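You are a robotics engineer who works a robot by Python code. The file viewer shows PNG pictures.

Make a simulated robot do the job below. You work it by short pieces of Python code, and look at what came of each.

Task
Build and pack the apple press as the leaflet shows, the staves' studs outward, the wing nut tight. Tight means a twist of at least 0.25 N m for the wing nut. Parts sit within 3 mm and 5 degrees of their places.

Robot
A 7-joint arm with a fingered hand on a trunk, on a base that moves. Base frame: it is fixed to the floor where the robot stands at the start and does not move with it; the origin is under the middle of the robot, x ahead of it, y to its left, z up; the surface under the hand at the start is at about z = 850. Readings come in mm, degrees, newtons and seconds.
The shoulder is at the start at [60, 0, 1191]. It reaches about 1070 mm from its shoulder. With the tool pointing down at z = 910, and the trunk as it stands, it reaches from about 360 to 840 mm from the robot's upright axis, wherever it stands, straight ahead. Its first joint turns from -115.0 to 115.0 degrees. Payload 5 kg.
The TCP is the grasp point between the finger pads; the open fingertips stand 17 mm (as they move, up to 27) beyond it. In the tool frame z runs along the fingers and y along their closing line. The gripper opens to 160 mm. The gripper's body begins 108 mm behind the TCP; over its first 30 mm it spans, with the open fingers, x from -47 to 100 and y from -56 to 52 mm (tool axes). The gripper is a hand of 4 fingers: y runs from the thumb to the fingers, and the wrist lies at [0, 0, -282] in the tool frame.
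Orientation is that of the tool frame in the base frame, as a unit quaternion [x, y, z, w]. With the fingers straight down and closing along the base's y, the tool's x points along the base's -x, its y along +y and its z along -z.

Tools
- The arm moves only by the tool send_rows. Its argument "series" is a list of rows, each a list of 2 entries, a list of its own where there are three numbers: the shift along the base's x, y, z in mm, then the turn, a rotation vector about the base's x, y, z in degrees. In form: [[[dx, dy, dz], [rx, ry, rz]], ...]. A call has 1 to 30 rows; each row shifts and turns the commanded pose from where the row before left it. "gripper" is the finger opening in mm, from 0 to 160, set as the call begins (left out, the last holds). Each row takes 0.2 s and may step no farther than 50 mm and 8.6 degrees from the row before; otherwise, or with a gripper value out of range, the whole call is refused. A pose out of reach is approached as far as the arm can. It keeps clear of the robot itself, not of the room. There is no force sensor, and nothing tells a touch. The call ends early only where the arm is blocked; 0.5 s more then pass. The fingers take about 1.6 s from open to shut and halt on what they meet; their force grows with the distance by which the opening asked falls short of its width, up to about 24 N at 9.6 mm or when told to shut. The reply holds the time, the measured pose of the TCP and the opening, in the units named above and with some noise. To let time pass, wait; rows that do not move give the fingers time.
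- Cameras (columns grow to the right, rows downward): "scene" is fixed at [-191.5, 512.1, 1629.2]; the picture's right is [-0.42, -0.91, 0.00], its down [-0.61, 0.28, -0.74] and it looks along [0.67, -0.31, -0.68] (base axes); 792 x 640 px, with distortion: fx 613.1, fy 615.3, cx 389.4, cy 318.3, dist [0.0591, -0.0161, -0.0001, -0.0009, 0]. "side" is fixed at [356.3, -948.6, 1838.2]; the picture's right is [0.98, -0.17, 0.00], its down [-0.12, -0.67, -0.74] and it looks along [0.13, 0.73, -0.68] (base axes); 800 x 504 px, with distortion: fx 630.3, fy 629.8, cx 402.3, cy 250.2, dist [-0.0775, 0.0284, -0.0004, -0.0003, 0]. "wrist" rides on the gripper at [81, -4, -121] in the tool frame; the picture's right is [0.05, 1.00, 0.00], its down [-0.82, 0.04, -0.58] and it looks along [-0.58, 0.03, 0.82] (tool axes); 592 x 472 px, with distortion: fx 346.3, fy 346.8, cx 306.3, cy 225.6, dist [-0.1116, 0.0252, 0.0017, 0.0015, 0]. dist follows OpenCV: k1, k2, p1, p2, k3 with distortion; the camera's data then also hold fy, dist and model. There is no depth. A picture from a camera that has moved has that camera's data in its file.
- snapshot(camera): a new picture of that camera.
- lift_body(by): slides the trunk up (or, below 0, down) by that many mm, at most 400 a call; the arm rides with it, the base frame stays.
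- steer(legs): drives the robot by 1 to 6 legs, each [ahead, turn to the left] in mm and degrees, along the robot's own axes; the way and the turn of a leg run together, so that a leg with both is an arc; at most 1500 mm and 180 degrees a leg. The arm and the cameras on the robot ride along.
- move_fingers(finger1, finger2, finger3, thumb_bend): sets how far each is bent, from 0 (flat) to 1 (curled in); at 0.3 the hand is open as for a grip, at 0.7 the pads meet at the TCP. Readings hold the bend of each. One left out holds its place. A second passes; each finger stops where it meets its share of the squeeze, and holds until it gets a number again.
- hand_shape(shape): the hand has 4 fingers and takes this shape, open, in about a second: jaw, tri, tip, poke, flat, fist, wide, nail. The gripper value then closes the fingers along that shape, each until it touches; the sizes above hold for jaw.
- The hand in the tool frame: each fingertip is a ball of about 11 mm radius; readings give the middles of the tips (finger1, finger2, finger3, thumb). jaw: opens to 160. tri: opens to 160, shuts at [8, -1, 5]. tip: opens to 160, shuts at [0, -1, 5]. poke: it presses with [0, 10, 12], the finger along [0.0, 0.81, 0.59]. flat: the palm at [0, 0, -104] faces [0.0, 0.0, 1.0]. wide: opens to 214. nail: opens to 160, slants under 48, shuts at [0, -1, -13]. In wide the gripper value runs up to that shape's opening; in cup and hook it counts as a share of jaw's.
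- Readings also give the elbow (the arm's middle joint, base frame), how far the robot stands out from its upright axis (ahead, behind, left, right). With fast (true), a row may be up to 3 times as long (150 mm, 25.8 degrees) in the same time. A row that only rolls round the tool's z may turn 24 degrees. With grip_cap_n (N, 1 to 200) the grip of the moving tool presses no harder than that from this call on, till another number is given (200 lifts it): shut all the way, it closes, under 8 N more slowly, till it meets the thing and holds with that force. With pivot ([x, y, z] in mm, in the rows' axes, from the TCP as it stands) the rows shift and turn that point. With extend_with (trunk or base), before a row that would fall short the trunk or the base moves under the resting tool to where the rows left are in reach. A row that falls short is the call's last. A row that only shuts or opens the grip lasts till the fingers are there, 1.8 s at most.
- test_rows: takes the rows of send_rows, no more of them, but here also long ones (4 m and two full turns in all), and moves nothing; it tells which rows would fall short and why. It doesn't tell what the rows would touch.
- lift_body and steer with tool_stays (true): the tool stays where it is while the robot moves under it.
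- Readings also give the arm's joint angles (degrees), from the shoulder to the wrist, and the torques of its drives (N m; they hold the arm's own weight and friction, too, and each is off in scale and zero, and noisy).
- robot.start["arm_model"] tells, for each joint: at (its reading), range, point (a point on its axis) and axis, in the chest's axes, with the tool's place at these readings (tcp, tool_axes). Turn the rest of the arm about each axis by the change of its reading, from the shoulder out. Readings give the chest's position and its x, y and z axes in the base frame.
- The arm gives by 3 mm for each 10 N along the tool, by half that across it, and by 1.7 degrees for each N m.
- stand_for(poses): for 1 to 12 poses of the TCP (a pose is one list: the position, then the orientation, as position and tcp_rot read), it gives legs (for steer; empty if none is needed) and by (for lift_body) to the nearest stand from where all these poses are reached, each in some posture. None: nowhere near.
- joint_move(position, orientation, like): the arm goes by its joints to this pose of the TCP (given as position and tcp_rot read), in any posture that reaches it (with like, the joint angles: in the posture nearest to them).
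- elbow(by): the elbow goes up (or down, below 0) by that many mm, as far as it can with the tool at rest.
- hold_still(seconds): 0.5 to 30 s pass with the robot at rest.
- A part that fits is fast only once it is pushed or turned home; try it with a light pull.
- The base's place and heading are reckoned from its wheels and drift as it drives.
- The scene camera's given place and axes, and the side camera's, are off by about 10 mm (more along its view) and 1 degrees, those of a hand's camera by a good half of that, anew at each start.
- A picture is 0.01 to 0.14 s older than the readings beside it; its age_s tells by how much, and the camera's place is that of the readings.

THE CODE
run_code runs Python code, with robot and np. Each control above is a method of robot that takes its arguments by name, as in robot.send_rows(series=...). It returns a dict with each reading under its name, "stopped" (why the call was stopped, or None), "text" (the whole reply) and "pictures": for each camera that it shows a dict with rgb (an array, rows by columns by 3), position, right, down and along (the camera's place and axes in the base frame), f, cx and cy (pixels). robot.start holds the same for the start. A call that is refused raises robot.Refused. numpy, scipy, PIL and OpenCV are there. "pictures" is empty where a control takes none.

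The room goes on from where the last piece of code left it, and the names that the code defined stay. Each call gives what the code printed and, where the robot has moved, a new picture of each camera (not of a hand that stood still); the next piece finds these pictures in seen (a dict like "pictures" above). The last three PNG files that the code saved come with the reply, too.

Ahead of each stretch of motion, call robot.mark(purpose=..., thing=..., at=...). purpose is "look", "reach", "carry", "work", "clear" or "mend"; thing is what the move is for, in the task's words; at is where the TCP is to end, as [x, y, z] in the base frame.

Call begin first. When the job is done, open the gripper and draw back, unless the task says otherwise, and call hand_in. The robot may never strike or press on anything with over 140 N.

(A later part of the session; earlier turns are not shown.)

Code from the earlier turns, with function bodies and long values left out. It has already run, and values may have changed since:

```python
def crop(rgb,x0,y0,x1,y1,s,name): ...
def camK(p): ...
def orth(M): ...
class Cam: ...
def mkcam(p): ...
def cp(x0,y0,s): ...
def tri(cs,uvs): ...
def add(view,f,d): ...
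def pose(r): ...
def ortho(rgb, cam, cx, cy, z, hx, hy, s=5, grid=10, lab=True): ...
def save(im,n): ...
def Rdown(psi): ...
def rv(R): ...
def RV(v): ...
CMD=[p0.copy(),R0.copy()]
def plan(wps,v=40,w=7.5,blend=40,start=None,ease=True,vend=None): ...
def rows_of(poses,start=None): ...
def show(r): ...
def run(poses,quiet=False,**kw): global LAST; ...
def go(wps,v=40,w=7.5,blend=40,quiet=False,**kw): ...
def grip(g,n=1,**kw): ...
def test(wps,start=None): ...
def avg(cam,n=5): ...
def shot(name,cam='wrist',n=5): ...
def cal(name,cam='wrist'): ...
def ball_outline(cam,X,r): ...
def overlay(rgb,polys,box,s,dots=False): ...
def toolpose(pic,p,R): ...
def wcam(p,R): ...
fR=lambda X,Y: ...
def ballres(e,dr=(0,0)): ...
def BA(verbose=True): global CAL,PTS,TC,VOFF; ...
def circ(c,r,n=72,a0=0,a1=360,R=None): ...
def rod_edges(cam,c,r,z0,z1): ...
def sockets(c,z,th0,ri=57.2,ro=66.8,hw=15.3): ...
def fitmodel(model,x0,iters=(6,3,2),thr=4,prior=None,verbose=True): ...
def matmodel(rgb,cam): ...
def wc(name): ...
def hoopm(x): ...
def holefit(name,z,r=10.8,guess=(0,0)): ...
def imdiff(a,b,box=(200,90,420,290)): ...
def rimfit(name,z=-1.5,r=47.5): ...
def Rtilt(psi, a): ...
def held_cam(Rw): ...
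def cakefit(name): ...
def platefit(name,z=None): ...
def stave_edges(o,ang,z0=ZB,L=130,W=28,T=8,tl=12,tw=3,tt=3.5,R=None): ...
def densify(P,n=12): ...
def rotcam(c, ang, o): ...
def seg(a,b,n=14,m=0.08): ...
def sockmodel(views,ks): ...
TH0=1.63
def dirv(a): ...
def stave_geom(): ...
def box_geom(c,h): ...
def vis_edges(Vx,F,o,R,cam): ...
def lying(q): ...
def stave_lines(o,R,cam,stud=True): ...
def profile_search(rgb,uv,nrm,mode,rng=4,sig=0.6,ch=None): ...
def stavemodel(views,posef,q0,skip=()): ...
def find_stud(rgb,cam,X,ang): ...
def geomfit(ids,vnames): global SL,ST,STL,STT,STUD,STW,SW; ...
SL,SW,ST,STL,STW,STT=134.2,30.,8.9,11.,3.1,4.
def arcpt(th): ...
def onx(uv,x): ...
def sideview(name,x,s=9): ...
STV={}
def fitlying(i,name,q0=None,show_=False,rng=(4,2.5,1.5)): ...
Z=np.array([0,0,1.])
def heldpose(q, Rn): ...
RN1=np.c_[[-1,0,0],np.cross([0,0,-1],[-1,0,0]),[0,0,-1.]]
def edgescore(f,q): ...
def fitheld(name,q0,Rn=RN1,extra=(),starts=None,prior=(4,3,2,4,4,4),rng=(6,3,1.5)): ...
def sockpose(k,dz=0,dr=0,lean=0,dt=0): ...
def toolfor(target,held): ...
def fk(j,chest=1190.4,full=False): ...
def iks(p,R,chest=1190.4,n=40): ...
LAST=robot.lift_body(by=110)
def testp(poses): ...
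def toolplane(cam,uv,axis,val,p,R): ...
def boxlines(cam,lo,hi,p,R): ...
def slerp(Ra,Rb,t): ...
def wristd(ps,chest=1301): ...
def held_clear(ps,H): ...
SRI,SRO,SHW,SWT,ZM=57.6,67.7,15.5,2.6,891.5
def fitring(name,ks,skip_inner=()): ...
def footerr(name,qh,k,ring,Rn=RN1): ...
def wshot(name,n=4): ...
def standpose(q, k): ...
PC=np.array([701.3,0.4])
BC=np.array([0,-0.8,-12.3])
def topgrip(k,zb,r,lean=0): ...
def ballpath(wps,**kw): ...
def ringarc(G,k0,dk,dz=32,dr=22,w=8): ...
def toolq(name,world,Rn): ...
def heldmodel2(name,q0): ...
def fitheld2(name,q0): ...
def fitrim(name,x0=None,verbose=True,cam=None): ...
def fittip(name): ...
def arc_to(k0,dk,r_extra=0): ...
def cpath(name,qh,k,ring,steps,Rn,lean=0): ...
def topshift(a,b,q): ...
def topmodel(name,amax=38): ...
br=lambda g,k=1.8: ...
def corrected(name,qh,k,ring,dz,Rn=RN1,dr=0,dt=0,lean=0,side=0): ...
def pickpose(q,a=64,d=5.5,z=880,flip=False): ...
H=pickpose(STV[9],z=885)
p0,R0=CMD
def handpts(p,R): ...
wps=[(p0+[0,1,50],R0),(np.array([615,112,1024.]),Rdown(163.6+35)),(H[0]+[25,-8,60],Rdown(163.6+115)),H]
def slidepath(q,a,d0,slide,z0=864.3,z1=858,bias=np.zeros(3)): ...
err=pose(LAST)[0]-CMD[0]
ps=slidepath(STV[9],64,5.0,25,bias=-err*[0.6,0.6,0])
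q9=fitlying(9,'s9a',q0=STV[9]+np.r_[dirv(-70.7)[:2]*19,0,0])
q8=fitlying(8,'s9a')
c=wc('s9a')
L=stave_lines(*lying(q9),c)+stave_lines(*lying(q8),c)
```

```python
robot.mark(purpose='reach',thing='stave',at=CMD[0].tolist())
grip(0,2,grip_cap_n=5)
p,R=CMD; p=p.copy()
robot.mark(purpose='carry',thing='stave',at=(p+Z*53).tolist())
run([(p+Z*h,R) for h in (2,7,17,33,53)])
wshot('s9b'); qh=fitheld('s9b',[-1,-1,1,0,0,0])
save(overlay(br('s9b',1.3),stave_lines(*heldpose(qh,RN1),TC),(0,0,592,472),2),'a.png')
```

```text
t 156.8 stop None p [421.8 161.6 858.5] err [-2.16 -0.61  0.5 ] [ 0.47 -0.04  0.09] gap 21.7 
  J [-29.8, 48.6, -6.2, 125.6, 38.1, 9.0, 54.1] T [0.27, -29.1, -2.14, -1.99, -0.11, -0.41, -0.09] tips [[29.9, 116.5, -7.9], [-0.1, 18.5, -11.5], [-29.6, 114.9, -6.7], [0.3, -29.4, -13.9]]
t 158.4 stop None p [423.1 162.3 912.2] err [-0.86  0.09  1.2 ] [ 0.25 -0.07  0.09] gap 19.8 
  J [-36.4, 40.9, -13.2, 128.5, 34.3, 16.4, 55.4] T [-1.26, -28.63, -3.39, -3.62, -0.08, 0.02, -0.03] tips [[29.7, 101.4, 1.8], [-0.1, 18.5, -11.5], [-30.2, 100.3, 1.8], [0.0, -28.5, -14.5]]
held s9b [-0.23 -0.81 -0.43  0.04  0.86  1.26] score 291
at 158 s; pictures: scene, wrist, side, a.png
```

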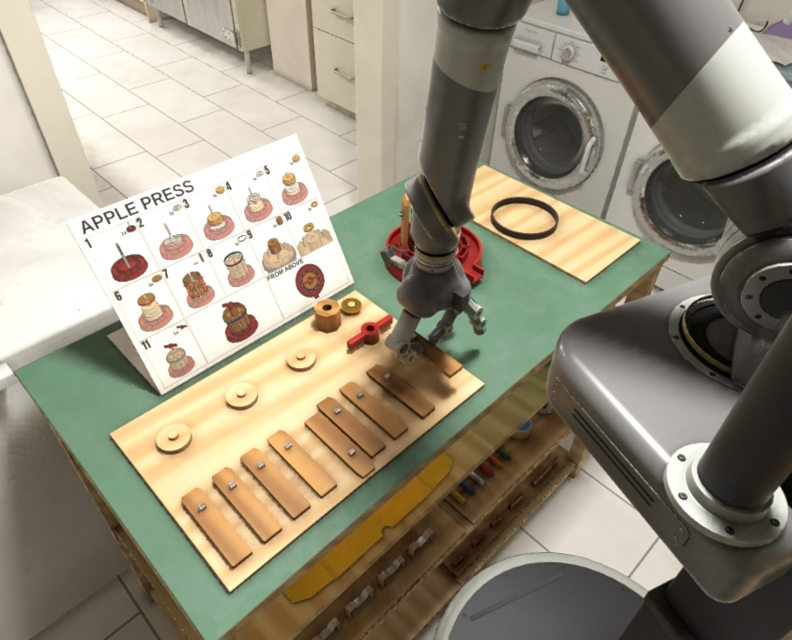

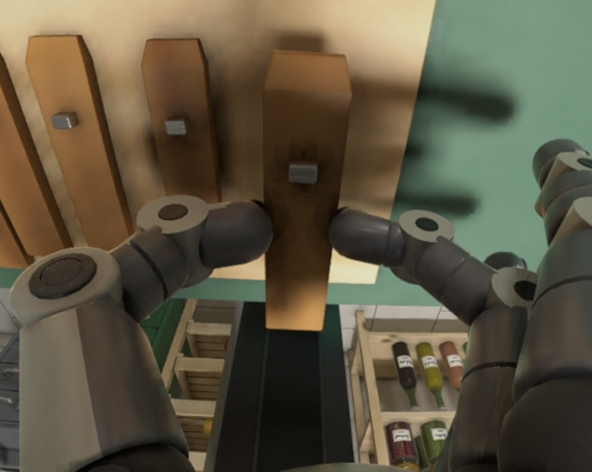

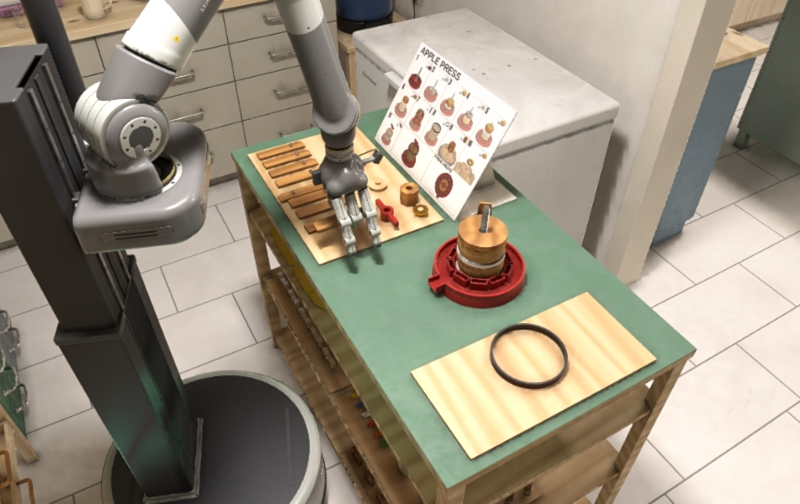

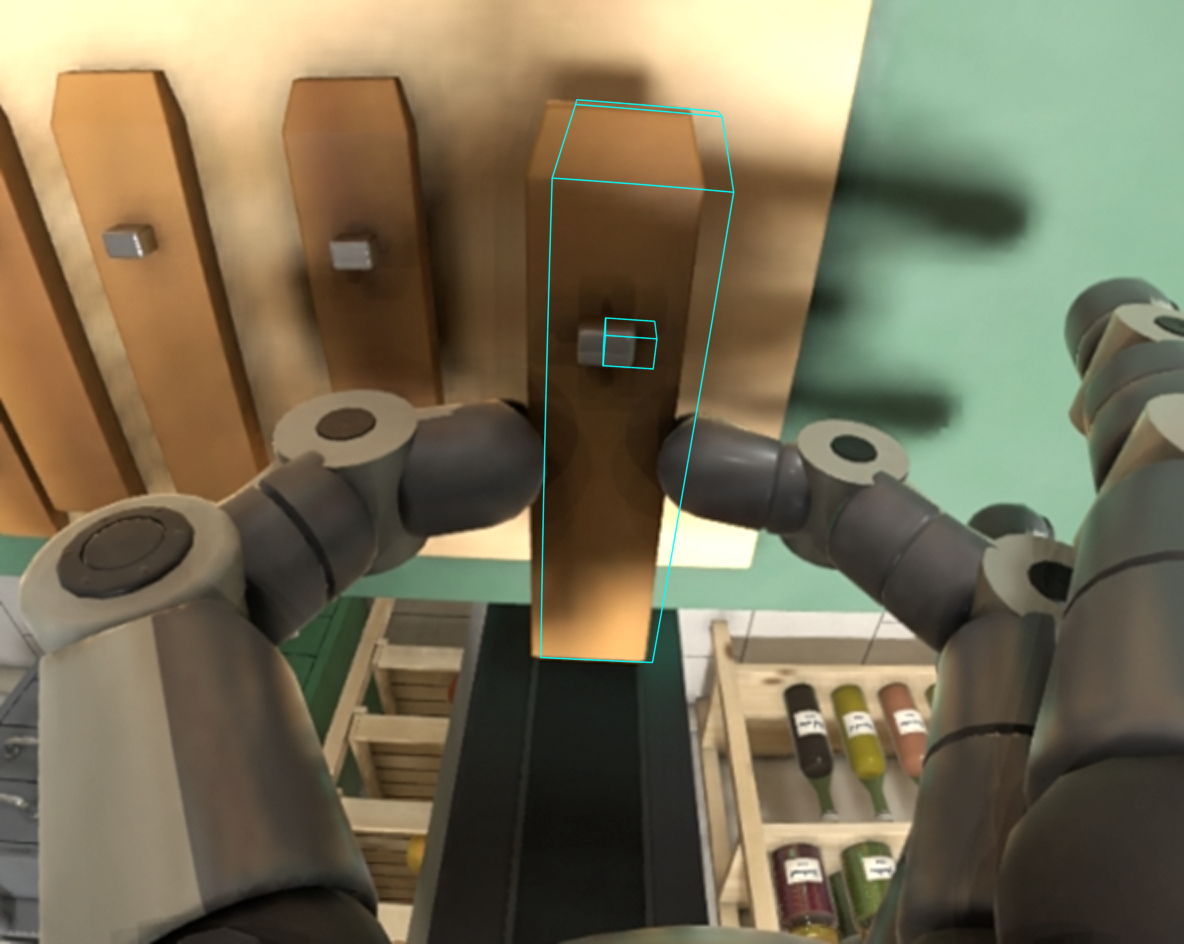

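```python
def fith(name,q0=None,Rn=RN1):
    if q0 is None:
        T=np.array(LAST['fingertips']); q0=[0,(T[1,1]+T[3,1])/2+1,0,0,0,0]
    st=[np.zeros(6),[0,1.5,0,0,0,0],[0,-1.5,0,0,0,0],[2,0,0,0,0,0],[-2,0,0,0,0,0],[0,0,0,0,2,0],[0,0,0,0,-2,0],[0,0,0,0,0,2],[0,0,0,0,0,-2]]
    q=fitheld(name,q0,Rn,starts=st); return fitheld(name,q,Rn,starts=[np.zeros(6)],rng=(2,1.5))
qh=fith('s9b')
save(overlay(br('s9b',1.3),stave_lines(*heldpose(qh,RN1),TC),(150,0,450,380),3),'a.png')
Hh=heldpose(qh,RN1); k=6
T1=toolfor(sockpose(k,36,22),Hh); T2=toolfor(sockpose(k,30,1.5),Hh)
R0=CMD[1]
wps=[(np.array([520,55,968.]),slerp(R0,T1[1],0.25)),(np.array([580,-35,972.]),slerp(R0,T1[1],0.68)),T1,T2]
ps=plan(wps,v=42,w=7.5,blend=30); print(len(ps)); testp(ps); print(wristd(ps)); print(held_clear(ps,Hh)); print(T2[0])
```

```text
held s9b [-0.57 -4.41  1.2   0.52 -0.17  0.15] score 760
held s9b [-0.57 -4.44  1.2   1.3  -0.14  0.17] score 757
16
every row is in reach
[405, 391, 379, 373, 368, 360, 358, 364, 377, 396, 420, 447, 477, 510, 529, 535]
[(908, 263), (914, 234), (921, 199), (929, 165), (932, 138), (926, 122), (920, 109), (915, 99), (910, 92), (907, 88), (905, 85), (904, 82), (904, 80), (905, 80), (903, 73), (900, 60)]
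[652.15 -43.06 971.08]
at 158 s; pictures: scene, wrist, side, a.png
```

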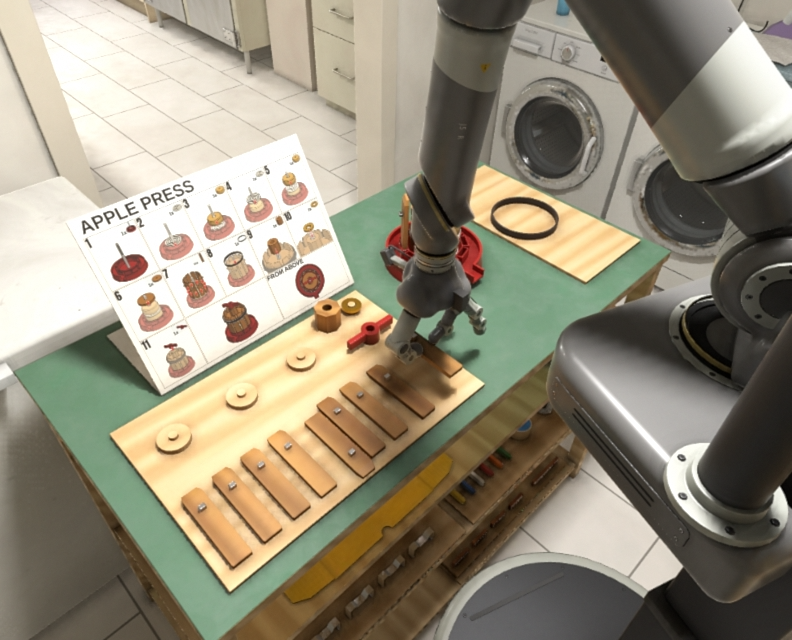

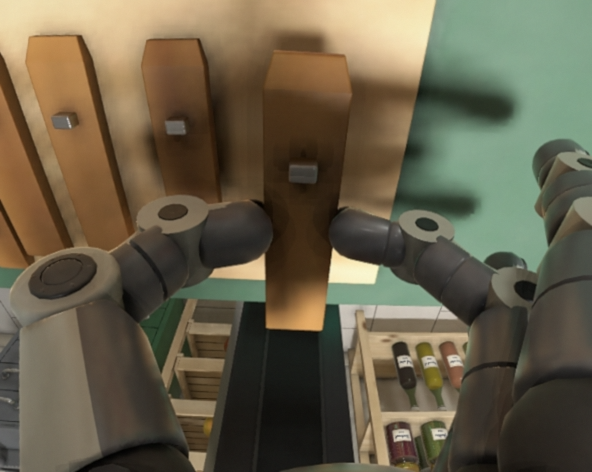

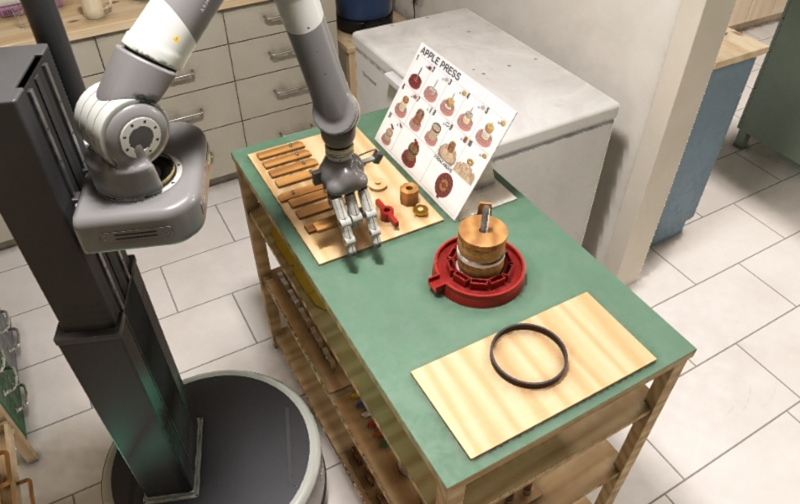

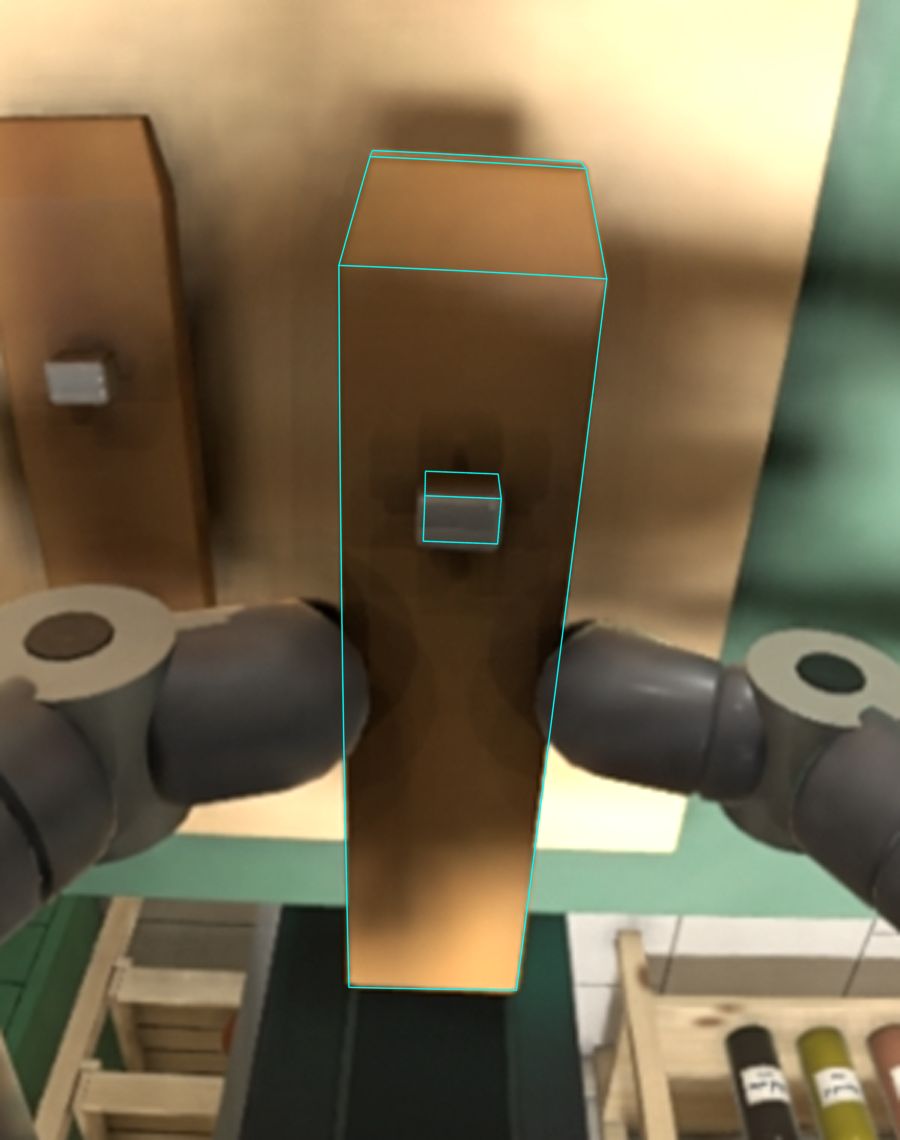

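```python
robot.mark(purpose='carry',thing='stave',at=T2[0].tolist())
run(ps); wshot('s9c')
qh=fith('s9c',qh); ring=fitring('s9c',[5,6,7],skip_inner=(6,)); rim=fitrim('s9c')
footerr('s9c',qh,6,ring); footerr('s9c',qh,6,rim)
def viewins(name,qh,ring,ks,Rn=RN1,box=(200,230,400,400),s=5,gain=1.6,fn='a.png'):
    c=wc(name); L=stave_lines(*heldpose(qh,Rn),TC)
    S=sockets(ring[:2],ring[2],TH0,SRI,SRO,SHW)
    L+=[c.proj(S[k]) for k in ks]
    a=overlay(br(name,gain),L,box,s); b=overlay(br(name,gain),[],box,s); save(np.hstack([a,b]),fn)
viewins('s9c',qh,ring,[5,6,7],s=4)
```

```text
t 162.4 stop None p [651.6 -44.7 972.4] err [-0.55 -1.64  1.32] [ 0.13 -0.27  0.  ] gap 19.8 
  J [77.7, 96.5, 46.4, 105.6, -96.8, -45.8, 99.0] T [-0.03, -29.03, 12.84, 4.92, 0.01, -2.26, -0.17] tips [[30.1, 101.9, 1.7], [-0.2, 17.6, -12.1], [-30.2, 100.3, 1.8], [0.0, -28.5, -14.5]]
held s9c [-0.83 -4.33  1.59 -0.07  0.38  0.12] score 769
held s9c [-0.83 -4.34  1.61  0.19  0.37  0.12] score 758
fit [701.92   0.32 892.25] n 71 med 0.11
rim [701.28  -0.2  892.69] n 16 med 0.14
foot: radial 2.04 tangent 0.55 above mouth 9.41 | lean out 0.82 side 0.15 yaw -1.14
foot: radial 1.22 tangent 0.53 above mouth 8.98 | lean out 0.82 side 0.15 yaw -1.14
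at 162 s; pictures: scene, wrist, side, a.png
```

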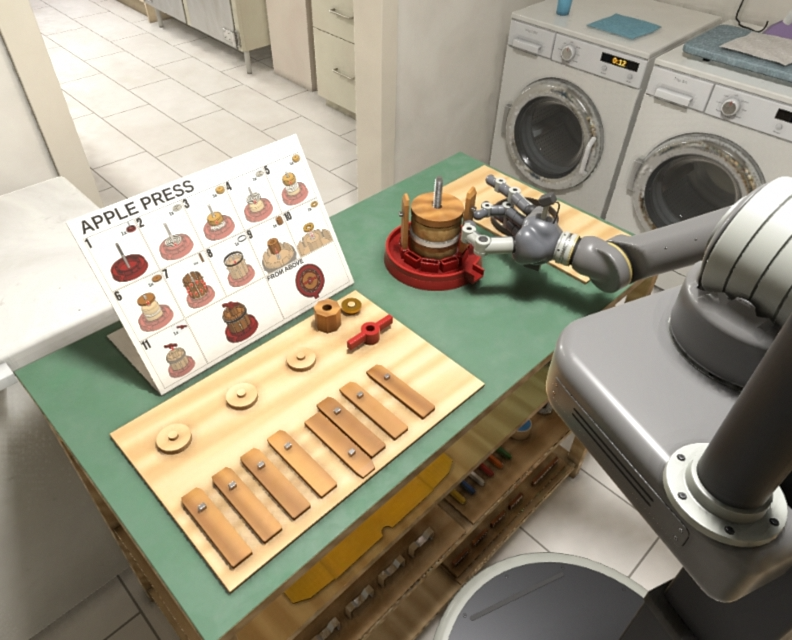

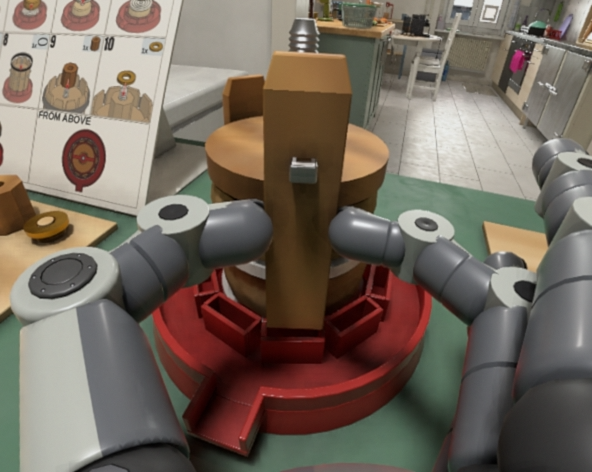

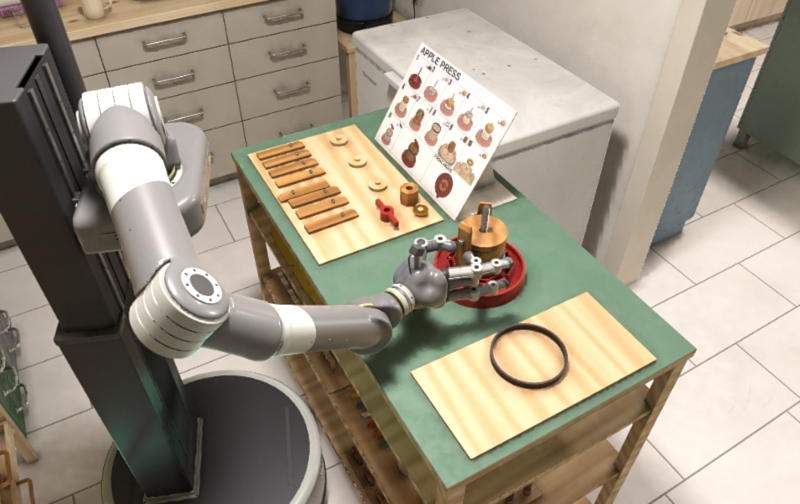

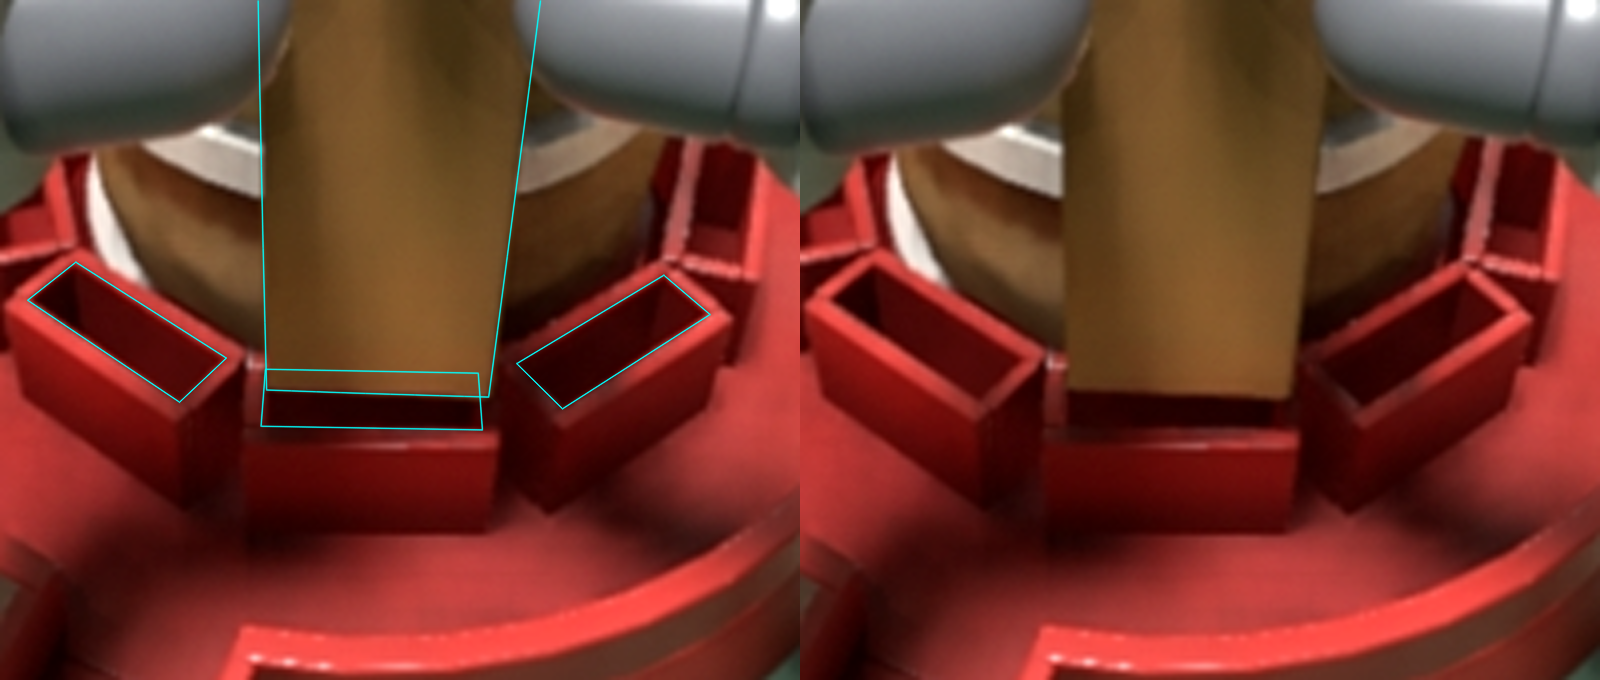

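```python
run([corrected('s9c',qh,6,ring,dz) for dz in (27,23.7)]); wshot('s9d')
qh=fith('s9d',qh); ring=fitring('s9d',[5,6,7],skip_inner=(6,)); footerr('s9d',qh,6,ring)
viewins('s9d',qh,ring,[5,6,7],box=(240,290,350,370),s=7)
```

```text
t 163.2 stop None p [653.  -41.9 964.7] err [-1.44 -1.01  1.01] [0.26 0.02 0.14] gap 19.8 
  J [76.1, 95.9, 45.8, 104.3, -97.7, -46.1, 101.4] T [-0.34, -29.61, 12.55, 4.7, 0.01, -2.33, -0.14] tips [[30.4, 102.1, 1.4], [-0.2, 17.6, -12.1], [-30.2, 100.3, 1.8], [0.0, -28.5, -14.5]]
held s9d [-0.82 -4.36  1.66  0.63  0.53  0.1 ] score 777
held s9d [-0.83 -4.36  1.67  0.41  0.49  0.13] score 787
fit [701.2    0.04 892.55] n 76 med 0.19
foot: radial -0.38 tangent -0.46 above mouth 1.36 | lean out -0.14 side -0.28 yaw 0.36
at 163 s; pictures: scene, wrist, side, a.png
```

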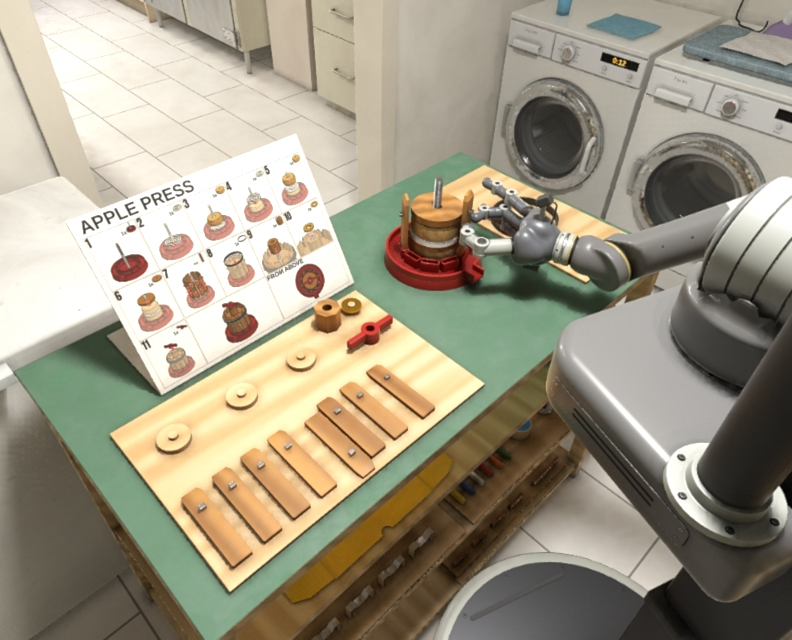

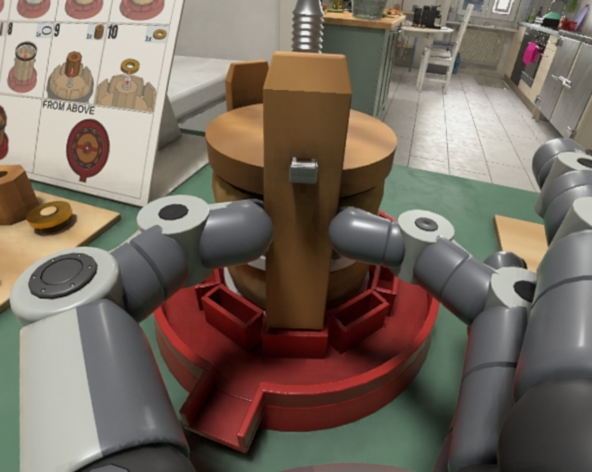

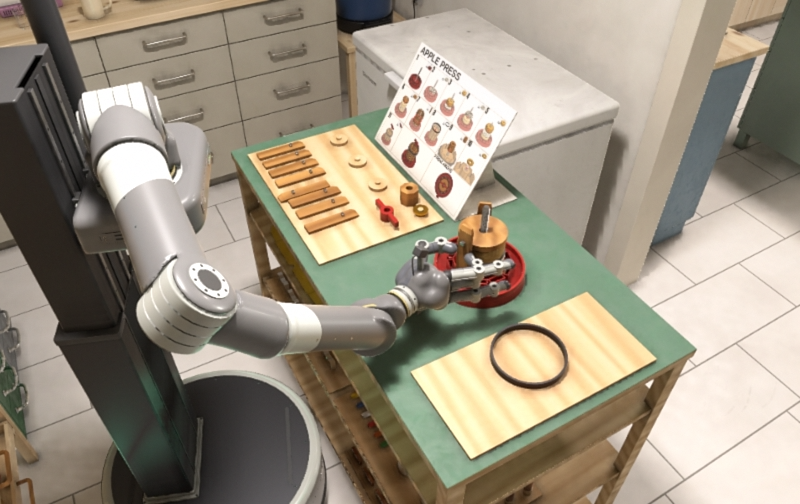

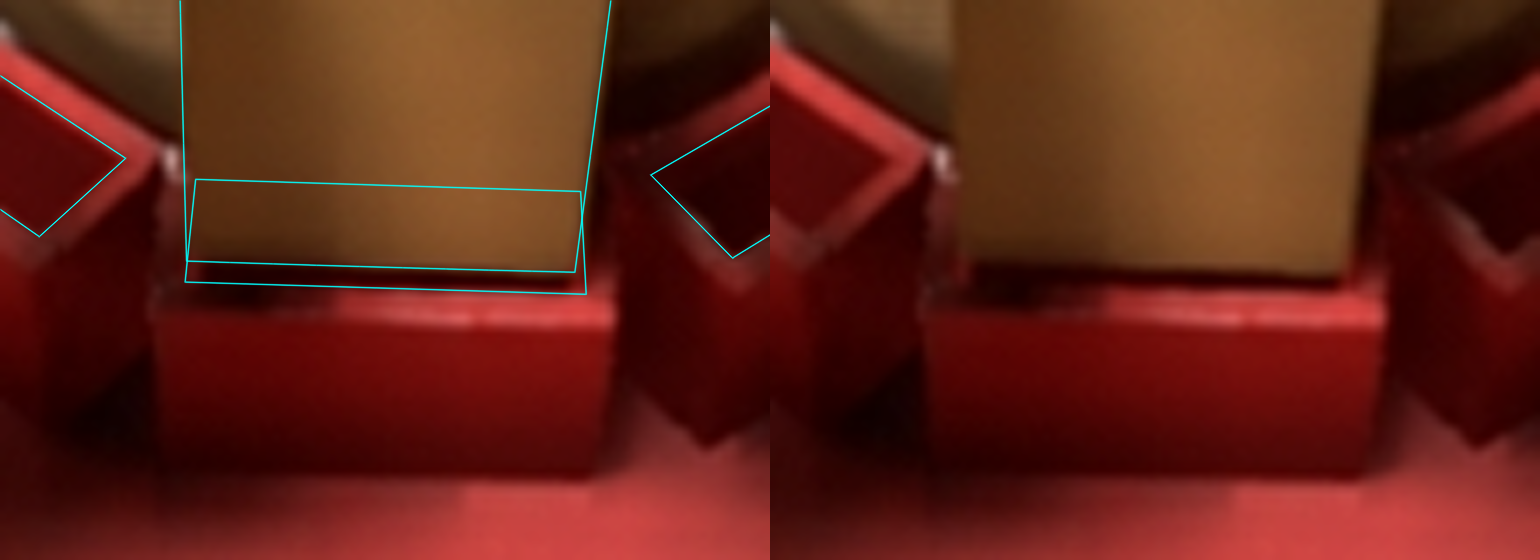

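```python
run([corrected('s9d',qh,6,ring,dz) for dz in (22.8,21,18.5)]); wshot('s9e')
qh2=fith('s9e',qh); ring2=fitring('s9e',[5,7]); footerr('s9e',qh2,6,ring2)
viewins('s9e',qh2,ring2,[5,6,7],box=(240,290,350,370),s=7)
```

```text
t 164.0 stop None p [652.3 -41.7 959.5] err [-1.75 -0.38  0.35] [ 0.19 -0.12 -0.01] gap 19.8 
  J [76.3, 96.7, 45.7, 104.1, -97.4, -46.2, 100.1] T [-0.46, -28.61, 12.17, 4.22, -0.14, -2.39, -0.08] tips [[30.1, 101.9, 2.1], [-0.2, 17.6, -12.1], [-30.2, 100.3, 1.8], [0.0, -28.5, -14.5]]
held s9e [-0.94 -4.21  1.01 -3.62 -0.39  0.08] score 751
held s9e [-0.94 -4.24  0.89 -3.37 -0.34  0.11] score 737
fit [701.54   0.9  891.59] n 59 med 0.2
foot: radial 1.28 tangent -0.13 above mouth -2.89 | lean out -0.73 side 0.15 yaw -3.96
at 164 s; pictures: scene, wrist, side, a.png
```

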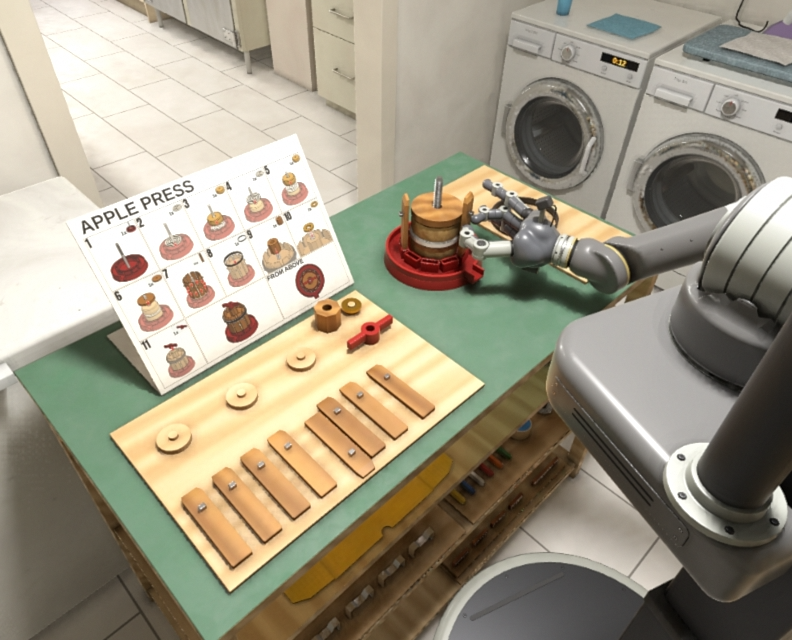

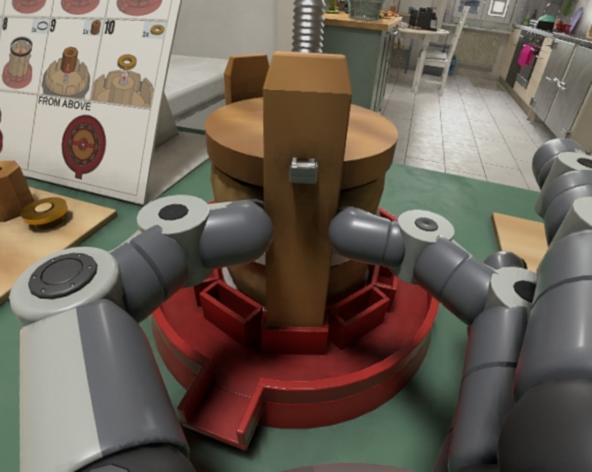

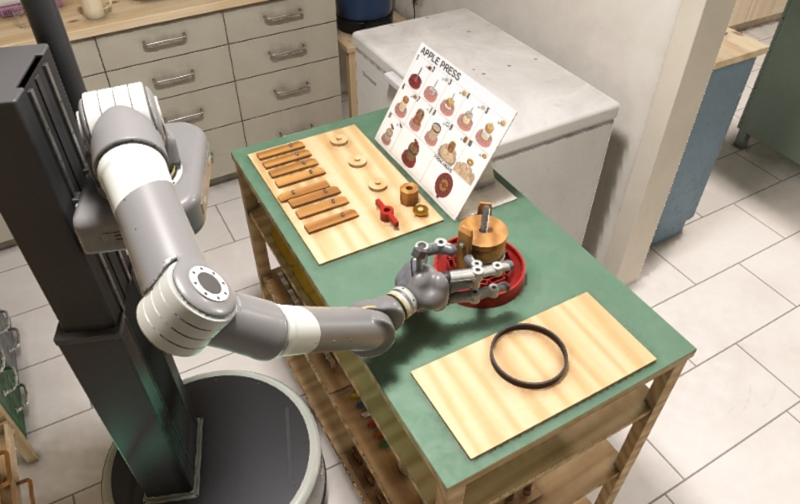

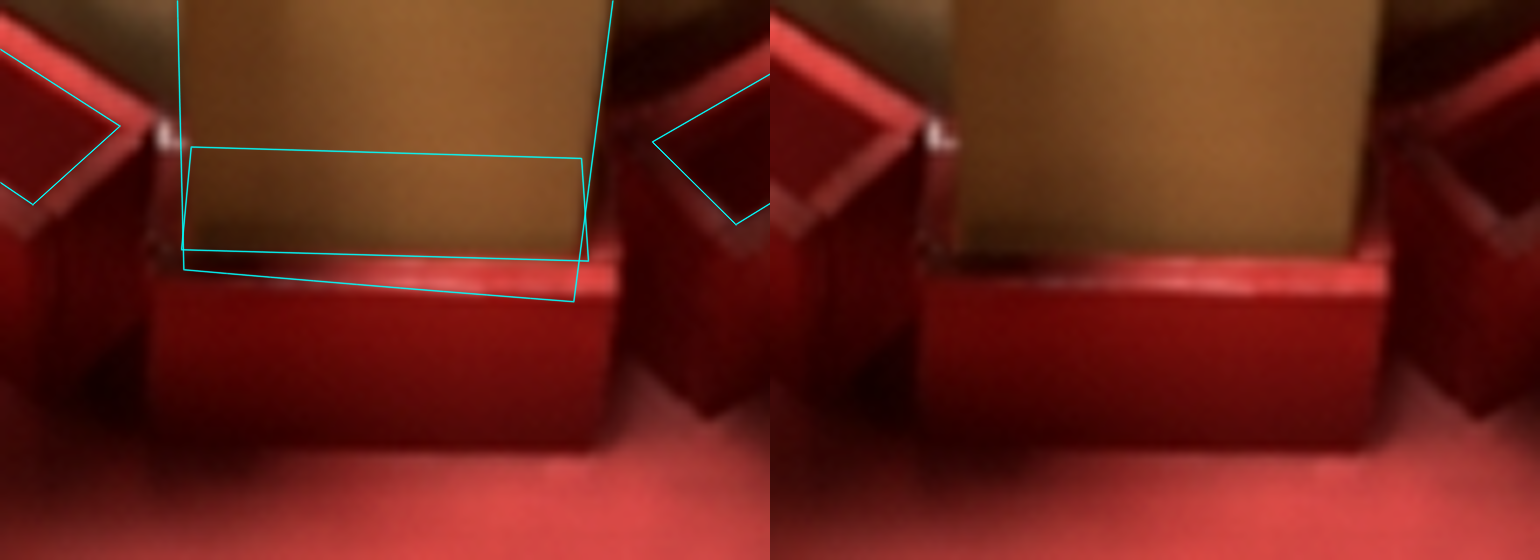

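```python
p,R=CMD; p=p.copy()
run([(p-Z*h,R) for h in (5,12,17)])
robot.mark(purpose='clear',thing='stave',at=CMD[0].tolist())
grip(42,2); wshot('s9f')
def handsph(g=42):
    h=g/2; S=[]
    def chain(P,r0,r1,n=4):
        P=np.array(P,float)
        for i in range(len(P)-1):
            for t in np.linspace(0,1,n): S.append([*(P[i]*(1-t)+P[i+1]*t),r0+(r1-r0)*(i+t)/(len(P)-1)])
    chain([(0,h+10,-12),(0,h+36,-20),(0,h+55,-50),(0,45,-104)],11,13)
    chain([(0,-h-12.5,-13),(0,-h-39,-21),(0,-h-55,-58),(0,-38,-104)],13,17)
    for x in(-30,30):
        chain([(x,125,-14),(x,105,-35),(x,82,-62),(x,45,-104)],11,13); chain([(x,100,2),(x,95,-25),(x,78,-58)],11,12)
    S+=[[0,0,-150,52],[85,0,-121,22],[-48,0,-140,18],[0,0,-220,42],[0,0,-282,58]]
    return np.array(S)
def sd_box(P,o,R,lo,hi):
    L=(P-o)@R; d=np.maximum(np.array(lo)-L,L-np.array(hi)); return np.linalg.norm(np.maximum(d,0),axis=1)+np.minimum(d.max(1),0)
def sd_cyl(P,c,r,zt):
    d=np.c_[np.hypot(*(P[:,:2]-c).T)-r,P[:,2]-zt]; return np.linalg.norm(np.maximum(d,0),axis=1)+np.minimum(d.max(1),0)
def clear(ps,ks,g=42,verbose=True):
    S=handsph(g); out=[]
    for p,R in ps:
        P=p+S[:,:3]@R.T; D={'spindle':sd_cyl(P,PC,7,1042.7),'stack':sd_cyl(P,PC,54,980),'base':sd_cyl(P,PC,100,892),'table':P[:,2]-857}
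        for k in ks: D['st%d'%k]=sd_box(P,*sockpose(k),[0,-15,0],[SL,15,ST])
        n=min(D,key=lambda n:(D[n]-S[:,3]).min()); i=(D[n]-S[:,3]).argmin(); out.append((n,round(float((D[n]-S[:,3]).min()),1),int(i)))
    if verbose: print(out)
    return out
RN3=np.array([[0,0,1],[0,-1,0],[1,0,0.]])
def ballpose(k,r,z,lean,roll,dt=0):
    th=TH0+36*k; n=dirv(th); t=np.cross(Z,n); R=RV(t*lean)@Rdown(th+90+roll); return np.array([*PC,z])+n*r+t*dt-R@BC,R
def regrip_path(k,zb=989.5,r=63):
    return ballpath([ballpose(k,98,962,76,-3),ballpose(k,120,1003,48,-62),ballpose(k,108,1030,20,-128),ballpose(k,74,1022,2,-177),ballpose(k,r,zb,0,-180)],v=42,w=8.3,blend=22)
ps=regrip_path(6); print(len(ps)); testp(ps); clear(ps,[2,6]); print(wristd(ps))
```

```text
t 164.9 stop None p [653.4 -41.2 942.4] err [-0.65  0.12  0.25] [ 0.16 -0.04  0.02] gap 19.8 
  J [75.4, 98.3, 44.6, 101.7, -98.0, -47.7, 100.9] T [-0.7, -28.96, 13.12, 4.42, 0.0, -2.3, -0.15] tips [[30.1, 101.9, 2.1], [-0.2, 17.6, -12.1], [-30.2, 100.3, 1.8], [0.0, -28.5, -14.5]]
t 166.4 stop None p [653.3 -41.3 942.7] err [-0.75  0.02  0.55] [ 0.19 -0.12 -0.16] gap 41.6 
  J [75.4, 98.3, 44.6, 101.8, -97.9, -47.6, 100.7] T [-0.58, -29.1, 12.15, 4.09, -0.04, -2.2, -0.16] tips [[30.6, 121.4, -12.2], [-0.2, 31.0, -12.3], [-30.4, 123.8, -14.6], [0.1, -33.8, -14.2]]
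27
every row is in reach
[('st6', 7.6, 12), ('st6', 16.9, 12), ('st6', 23.0, 12), ('st6', 23.1, 12), ('st6', 22.8, 12), ('st6', 22.3, 12), ('st6', 21.7, 12), ('st6', 21.5, 12), ('st6', 23.0, 12), ('st6', 25.6, 12), ('st6', 25.6, 12), ('st6', 24.6, 12), ('st6', 24.1, 12), ('st6', 24.0, 12), ('st6', 24.2, 12), ('st6', 24.5, 12), ('st6', 24.9, 12), ('st6', 25.4, 12), ('st6', 25.4, 12), ('st6', 22.7, 12), ('st6', 20.2, 12), ('st6', 18.1, 12), ('st6', 16.3, 12), ('st6', 14.8, 12), ('st6', 12.3, 12), ('st6', 4.7, 12), ('st6', 4.7, 12)]
[540, 514, 491, 476, 463, 453, 447, 444, 444, 447, 445, 442, 442, 445, 451, 459, 470, 484, 497, 505, 515, 527, 541, 557, 573, 586, 593]
at 166 s; pictures: scene, wrist, side
```

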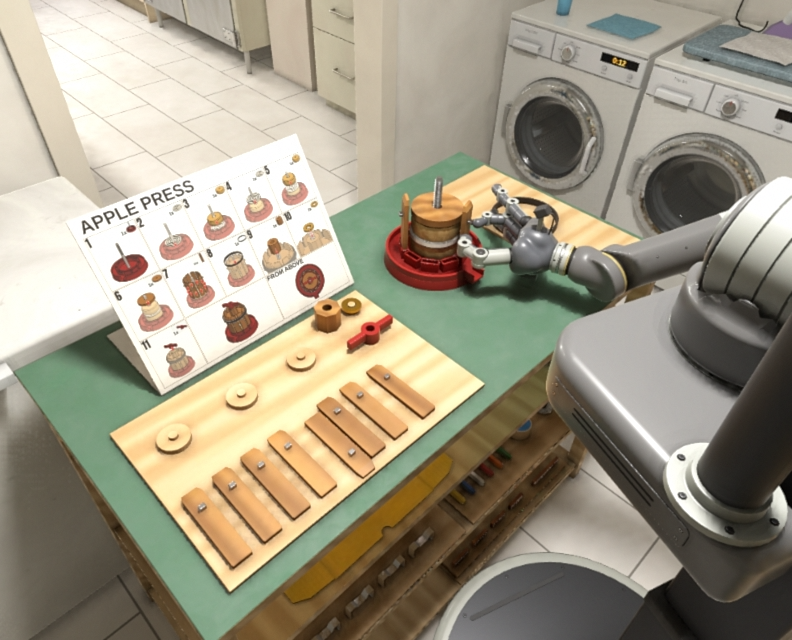

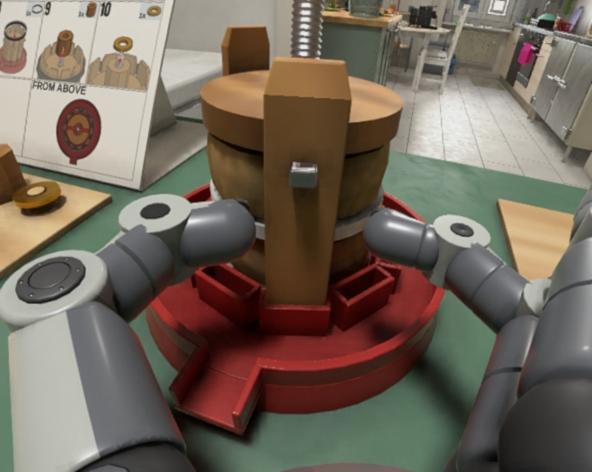

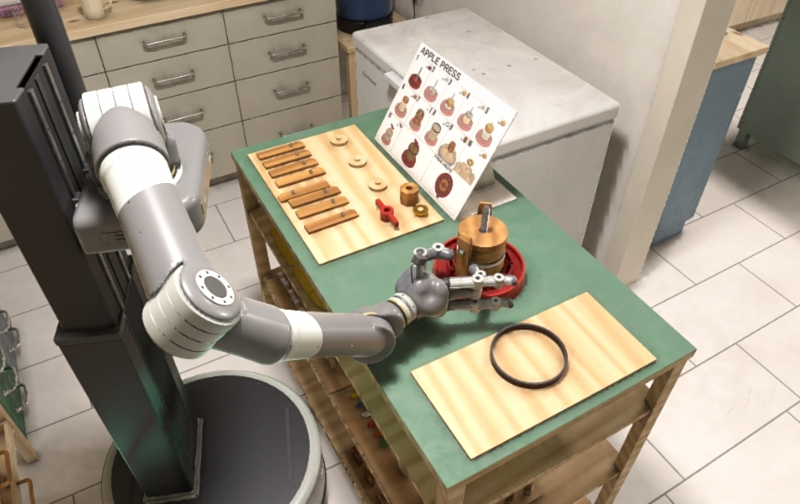

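```python
ps=ballpath([ballpose(6,98,962,76,-3),ballpose(6,120,1003,48,-62),ballpose(6,108,1030,20,-128),ballpose(6,76,1024,3,-175),ballpose(6,64,1003,0,-180)],v=42,w=8.3,blend=22)
print(len(ps)); clear(ps[-6:],[2,6])
robot.mark(purpose='reach',thing='stave',at=ps[-1][0].tolist())
run(ps); wshot('s9g'); print(LAST['joints allow a turn about the tool\'s z of'] if 'joints allow a turn about the tool\'s z of' in LAST else LAST['text'])
q0=toolq('s9g',sockpose(6),RN3); print(q0)
qs=fith('s9g',q0,RN3); ring=fitring('s9g',[5,7]); footerr('s9g',qs,6,ring,RN3)
viewins('s9g',qs,ring,[5,6,7],Rn=RN3,box=(200,40,420,280),s=3.5)
```

```text
27
[('st6', 19.4, 12), ('st6', 17.8, 12), ('st6', 16.4, 12), ('st6', 14.9, 12), ('st6', 6.9, 12), ('st6', 4.7, 12)]
t 172.3 stop None p [648.8 -38.5 992.5] err [-1.33 -0.46  1.8 ] [-0.07  0.22  0.07] gap 41.1 
  J [-33.0, 61.2, -54.4, 93.5, 39.1, 67.6, 172.5] T [-0.18, -36.15, -10.98, -7.0, 0.05, 0.13, -0.1] tips [[30.6, 121.4, -12.2], [-0.2, 31.0, -12.3], [-30.4, 123.8, -14.6], [0.1, -33.8, -14.2]]
[30.0, -360.0]
[-2.   -1.76 51.76  0.09 -0.17  0.05]
held s9g [-0.89 -1.85 51.82  0.21 -0.05  1.05] score 806
held s9g [-0.89 -1.85 51.85  0.2  -0.03  1.08] score 796
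fit [700.79   0.39 891.77] n 59 med 0.1
foot: radial 0.86 tangent 0.53 above mouth -21.54 | lean out -0.13 side 0.12 yaw -1.03
at 172 s; pictures: scene, wrist, side, a.png
```

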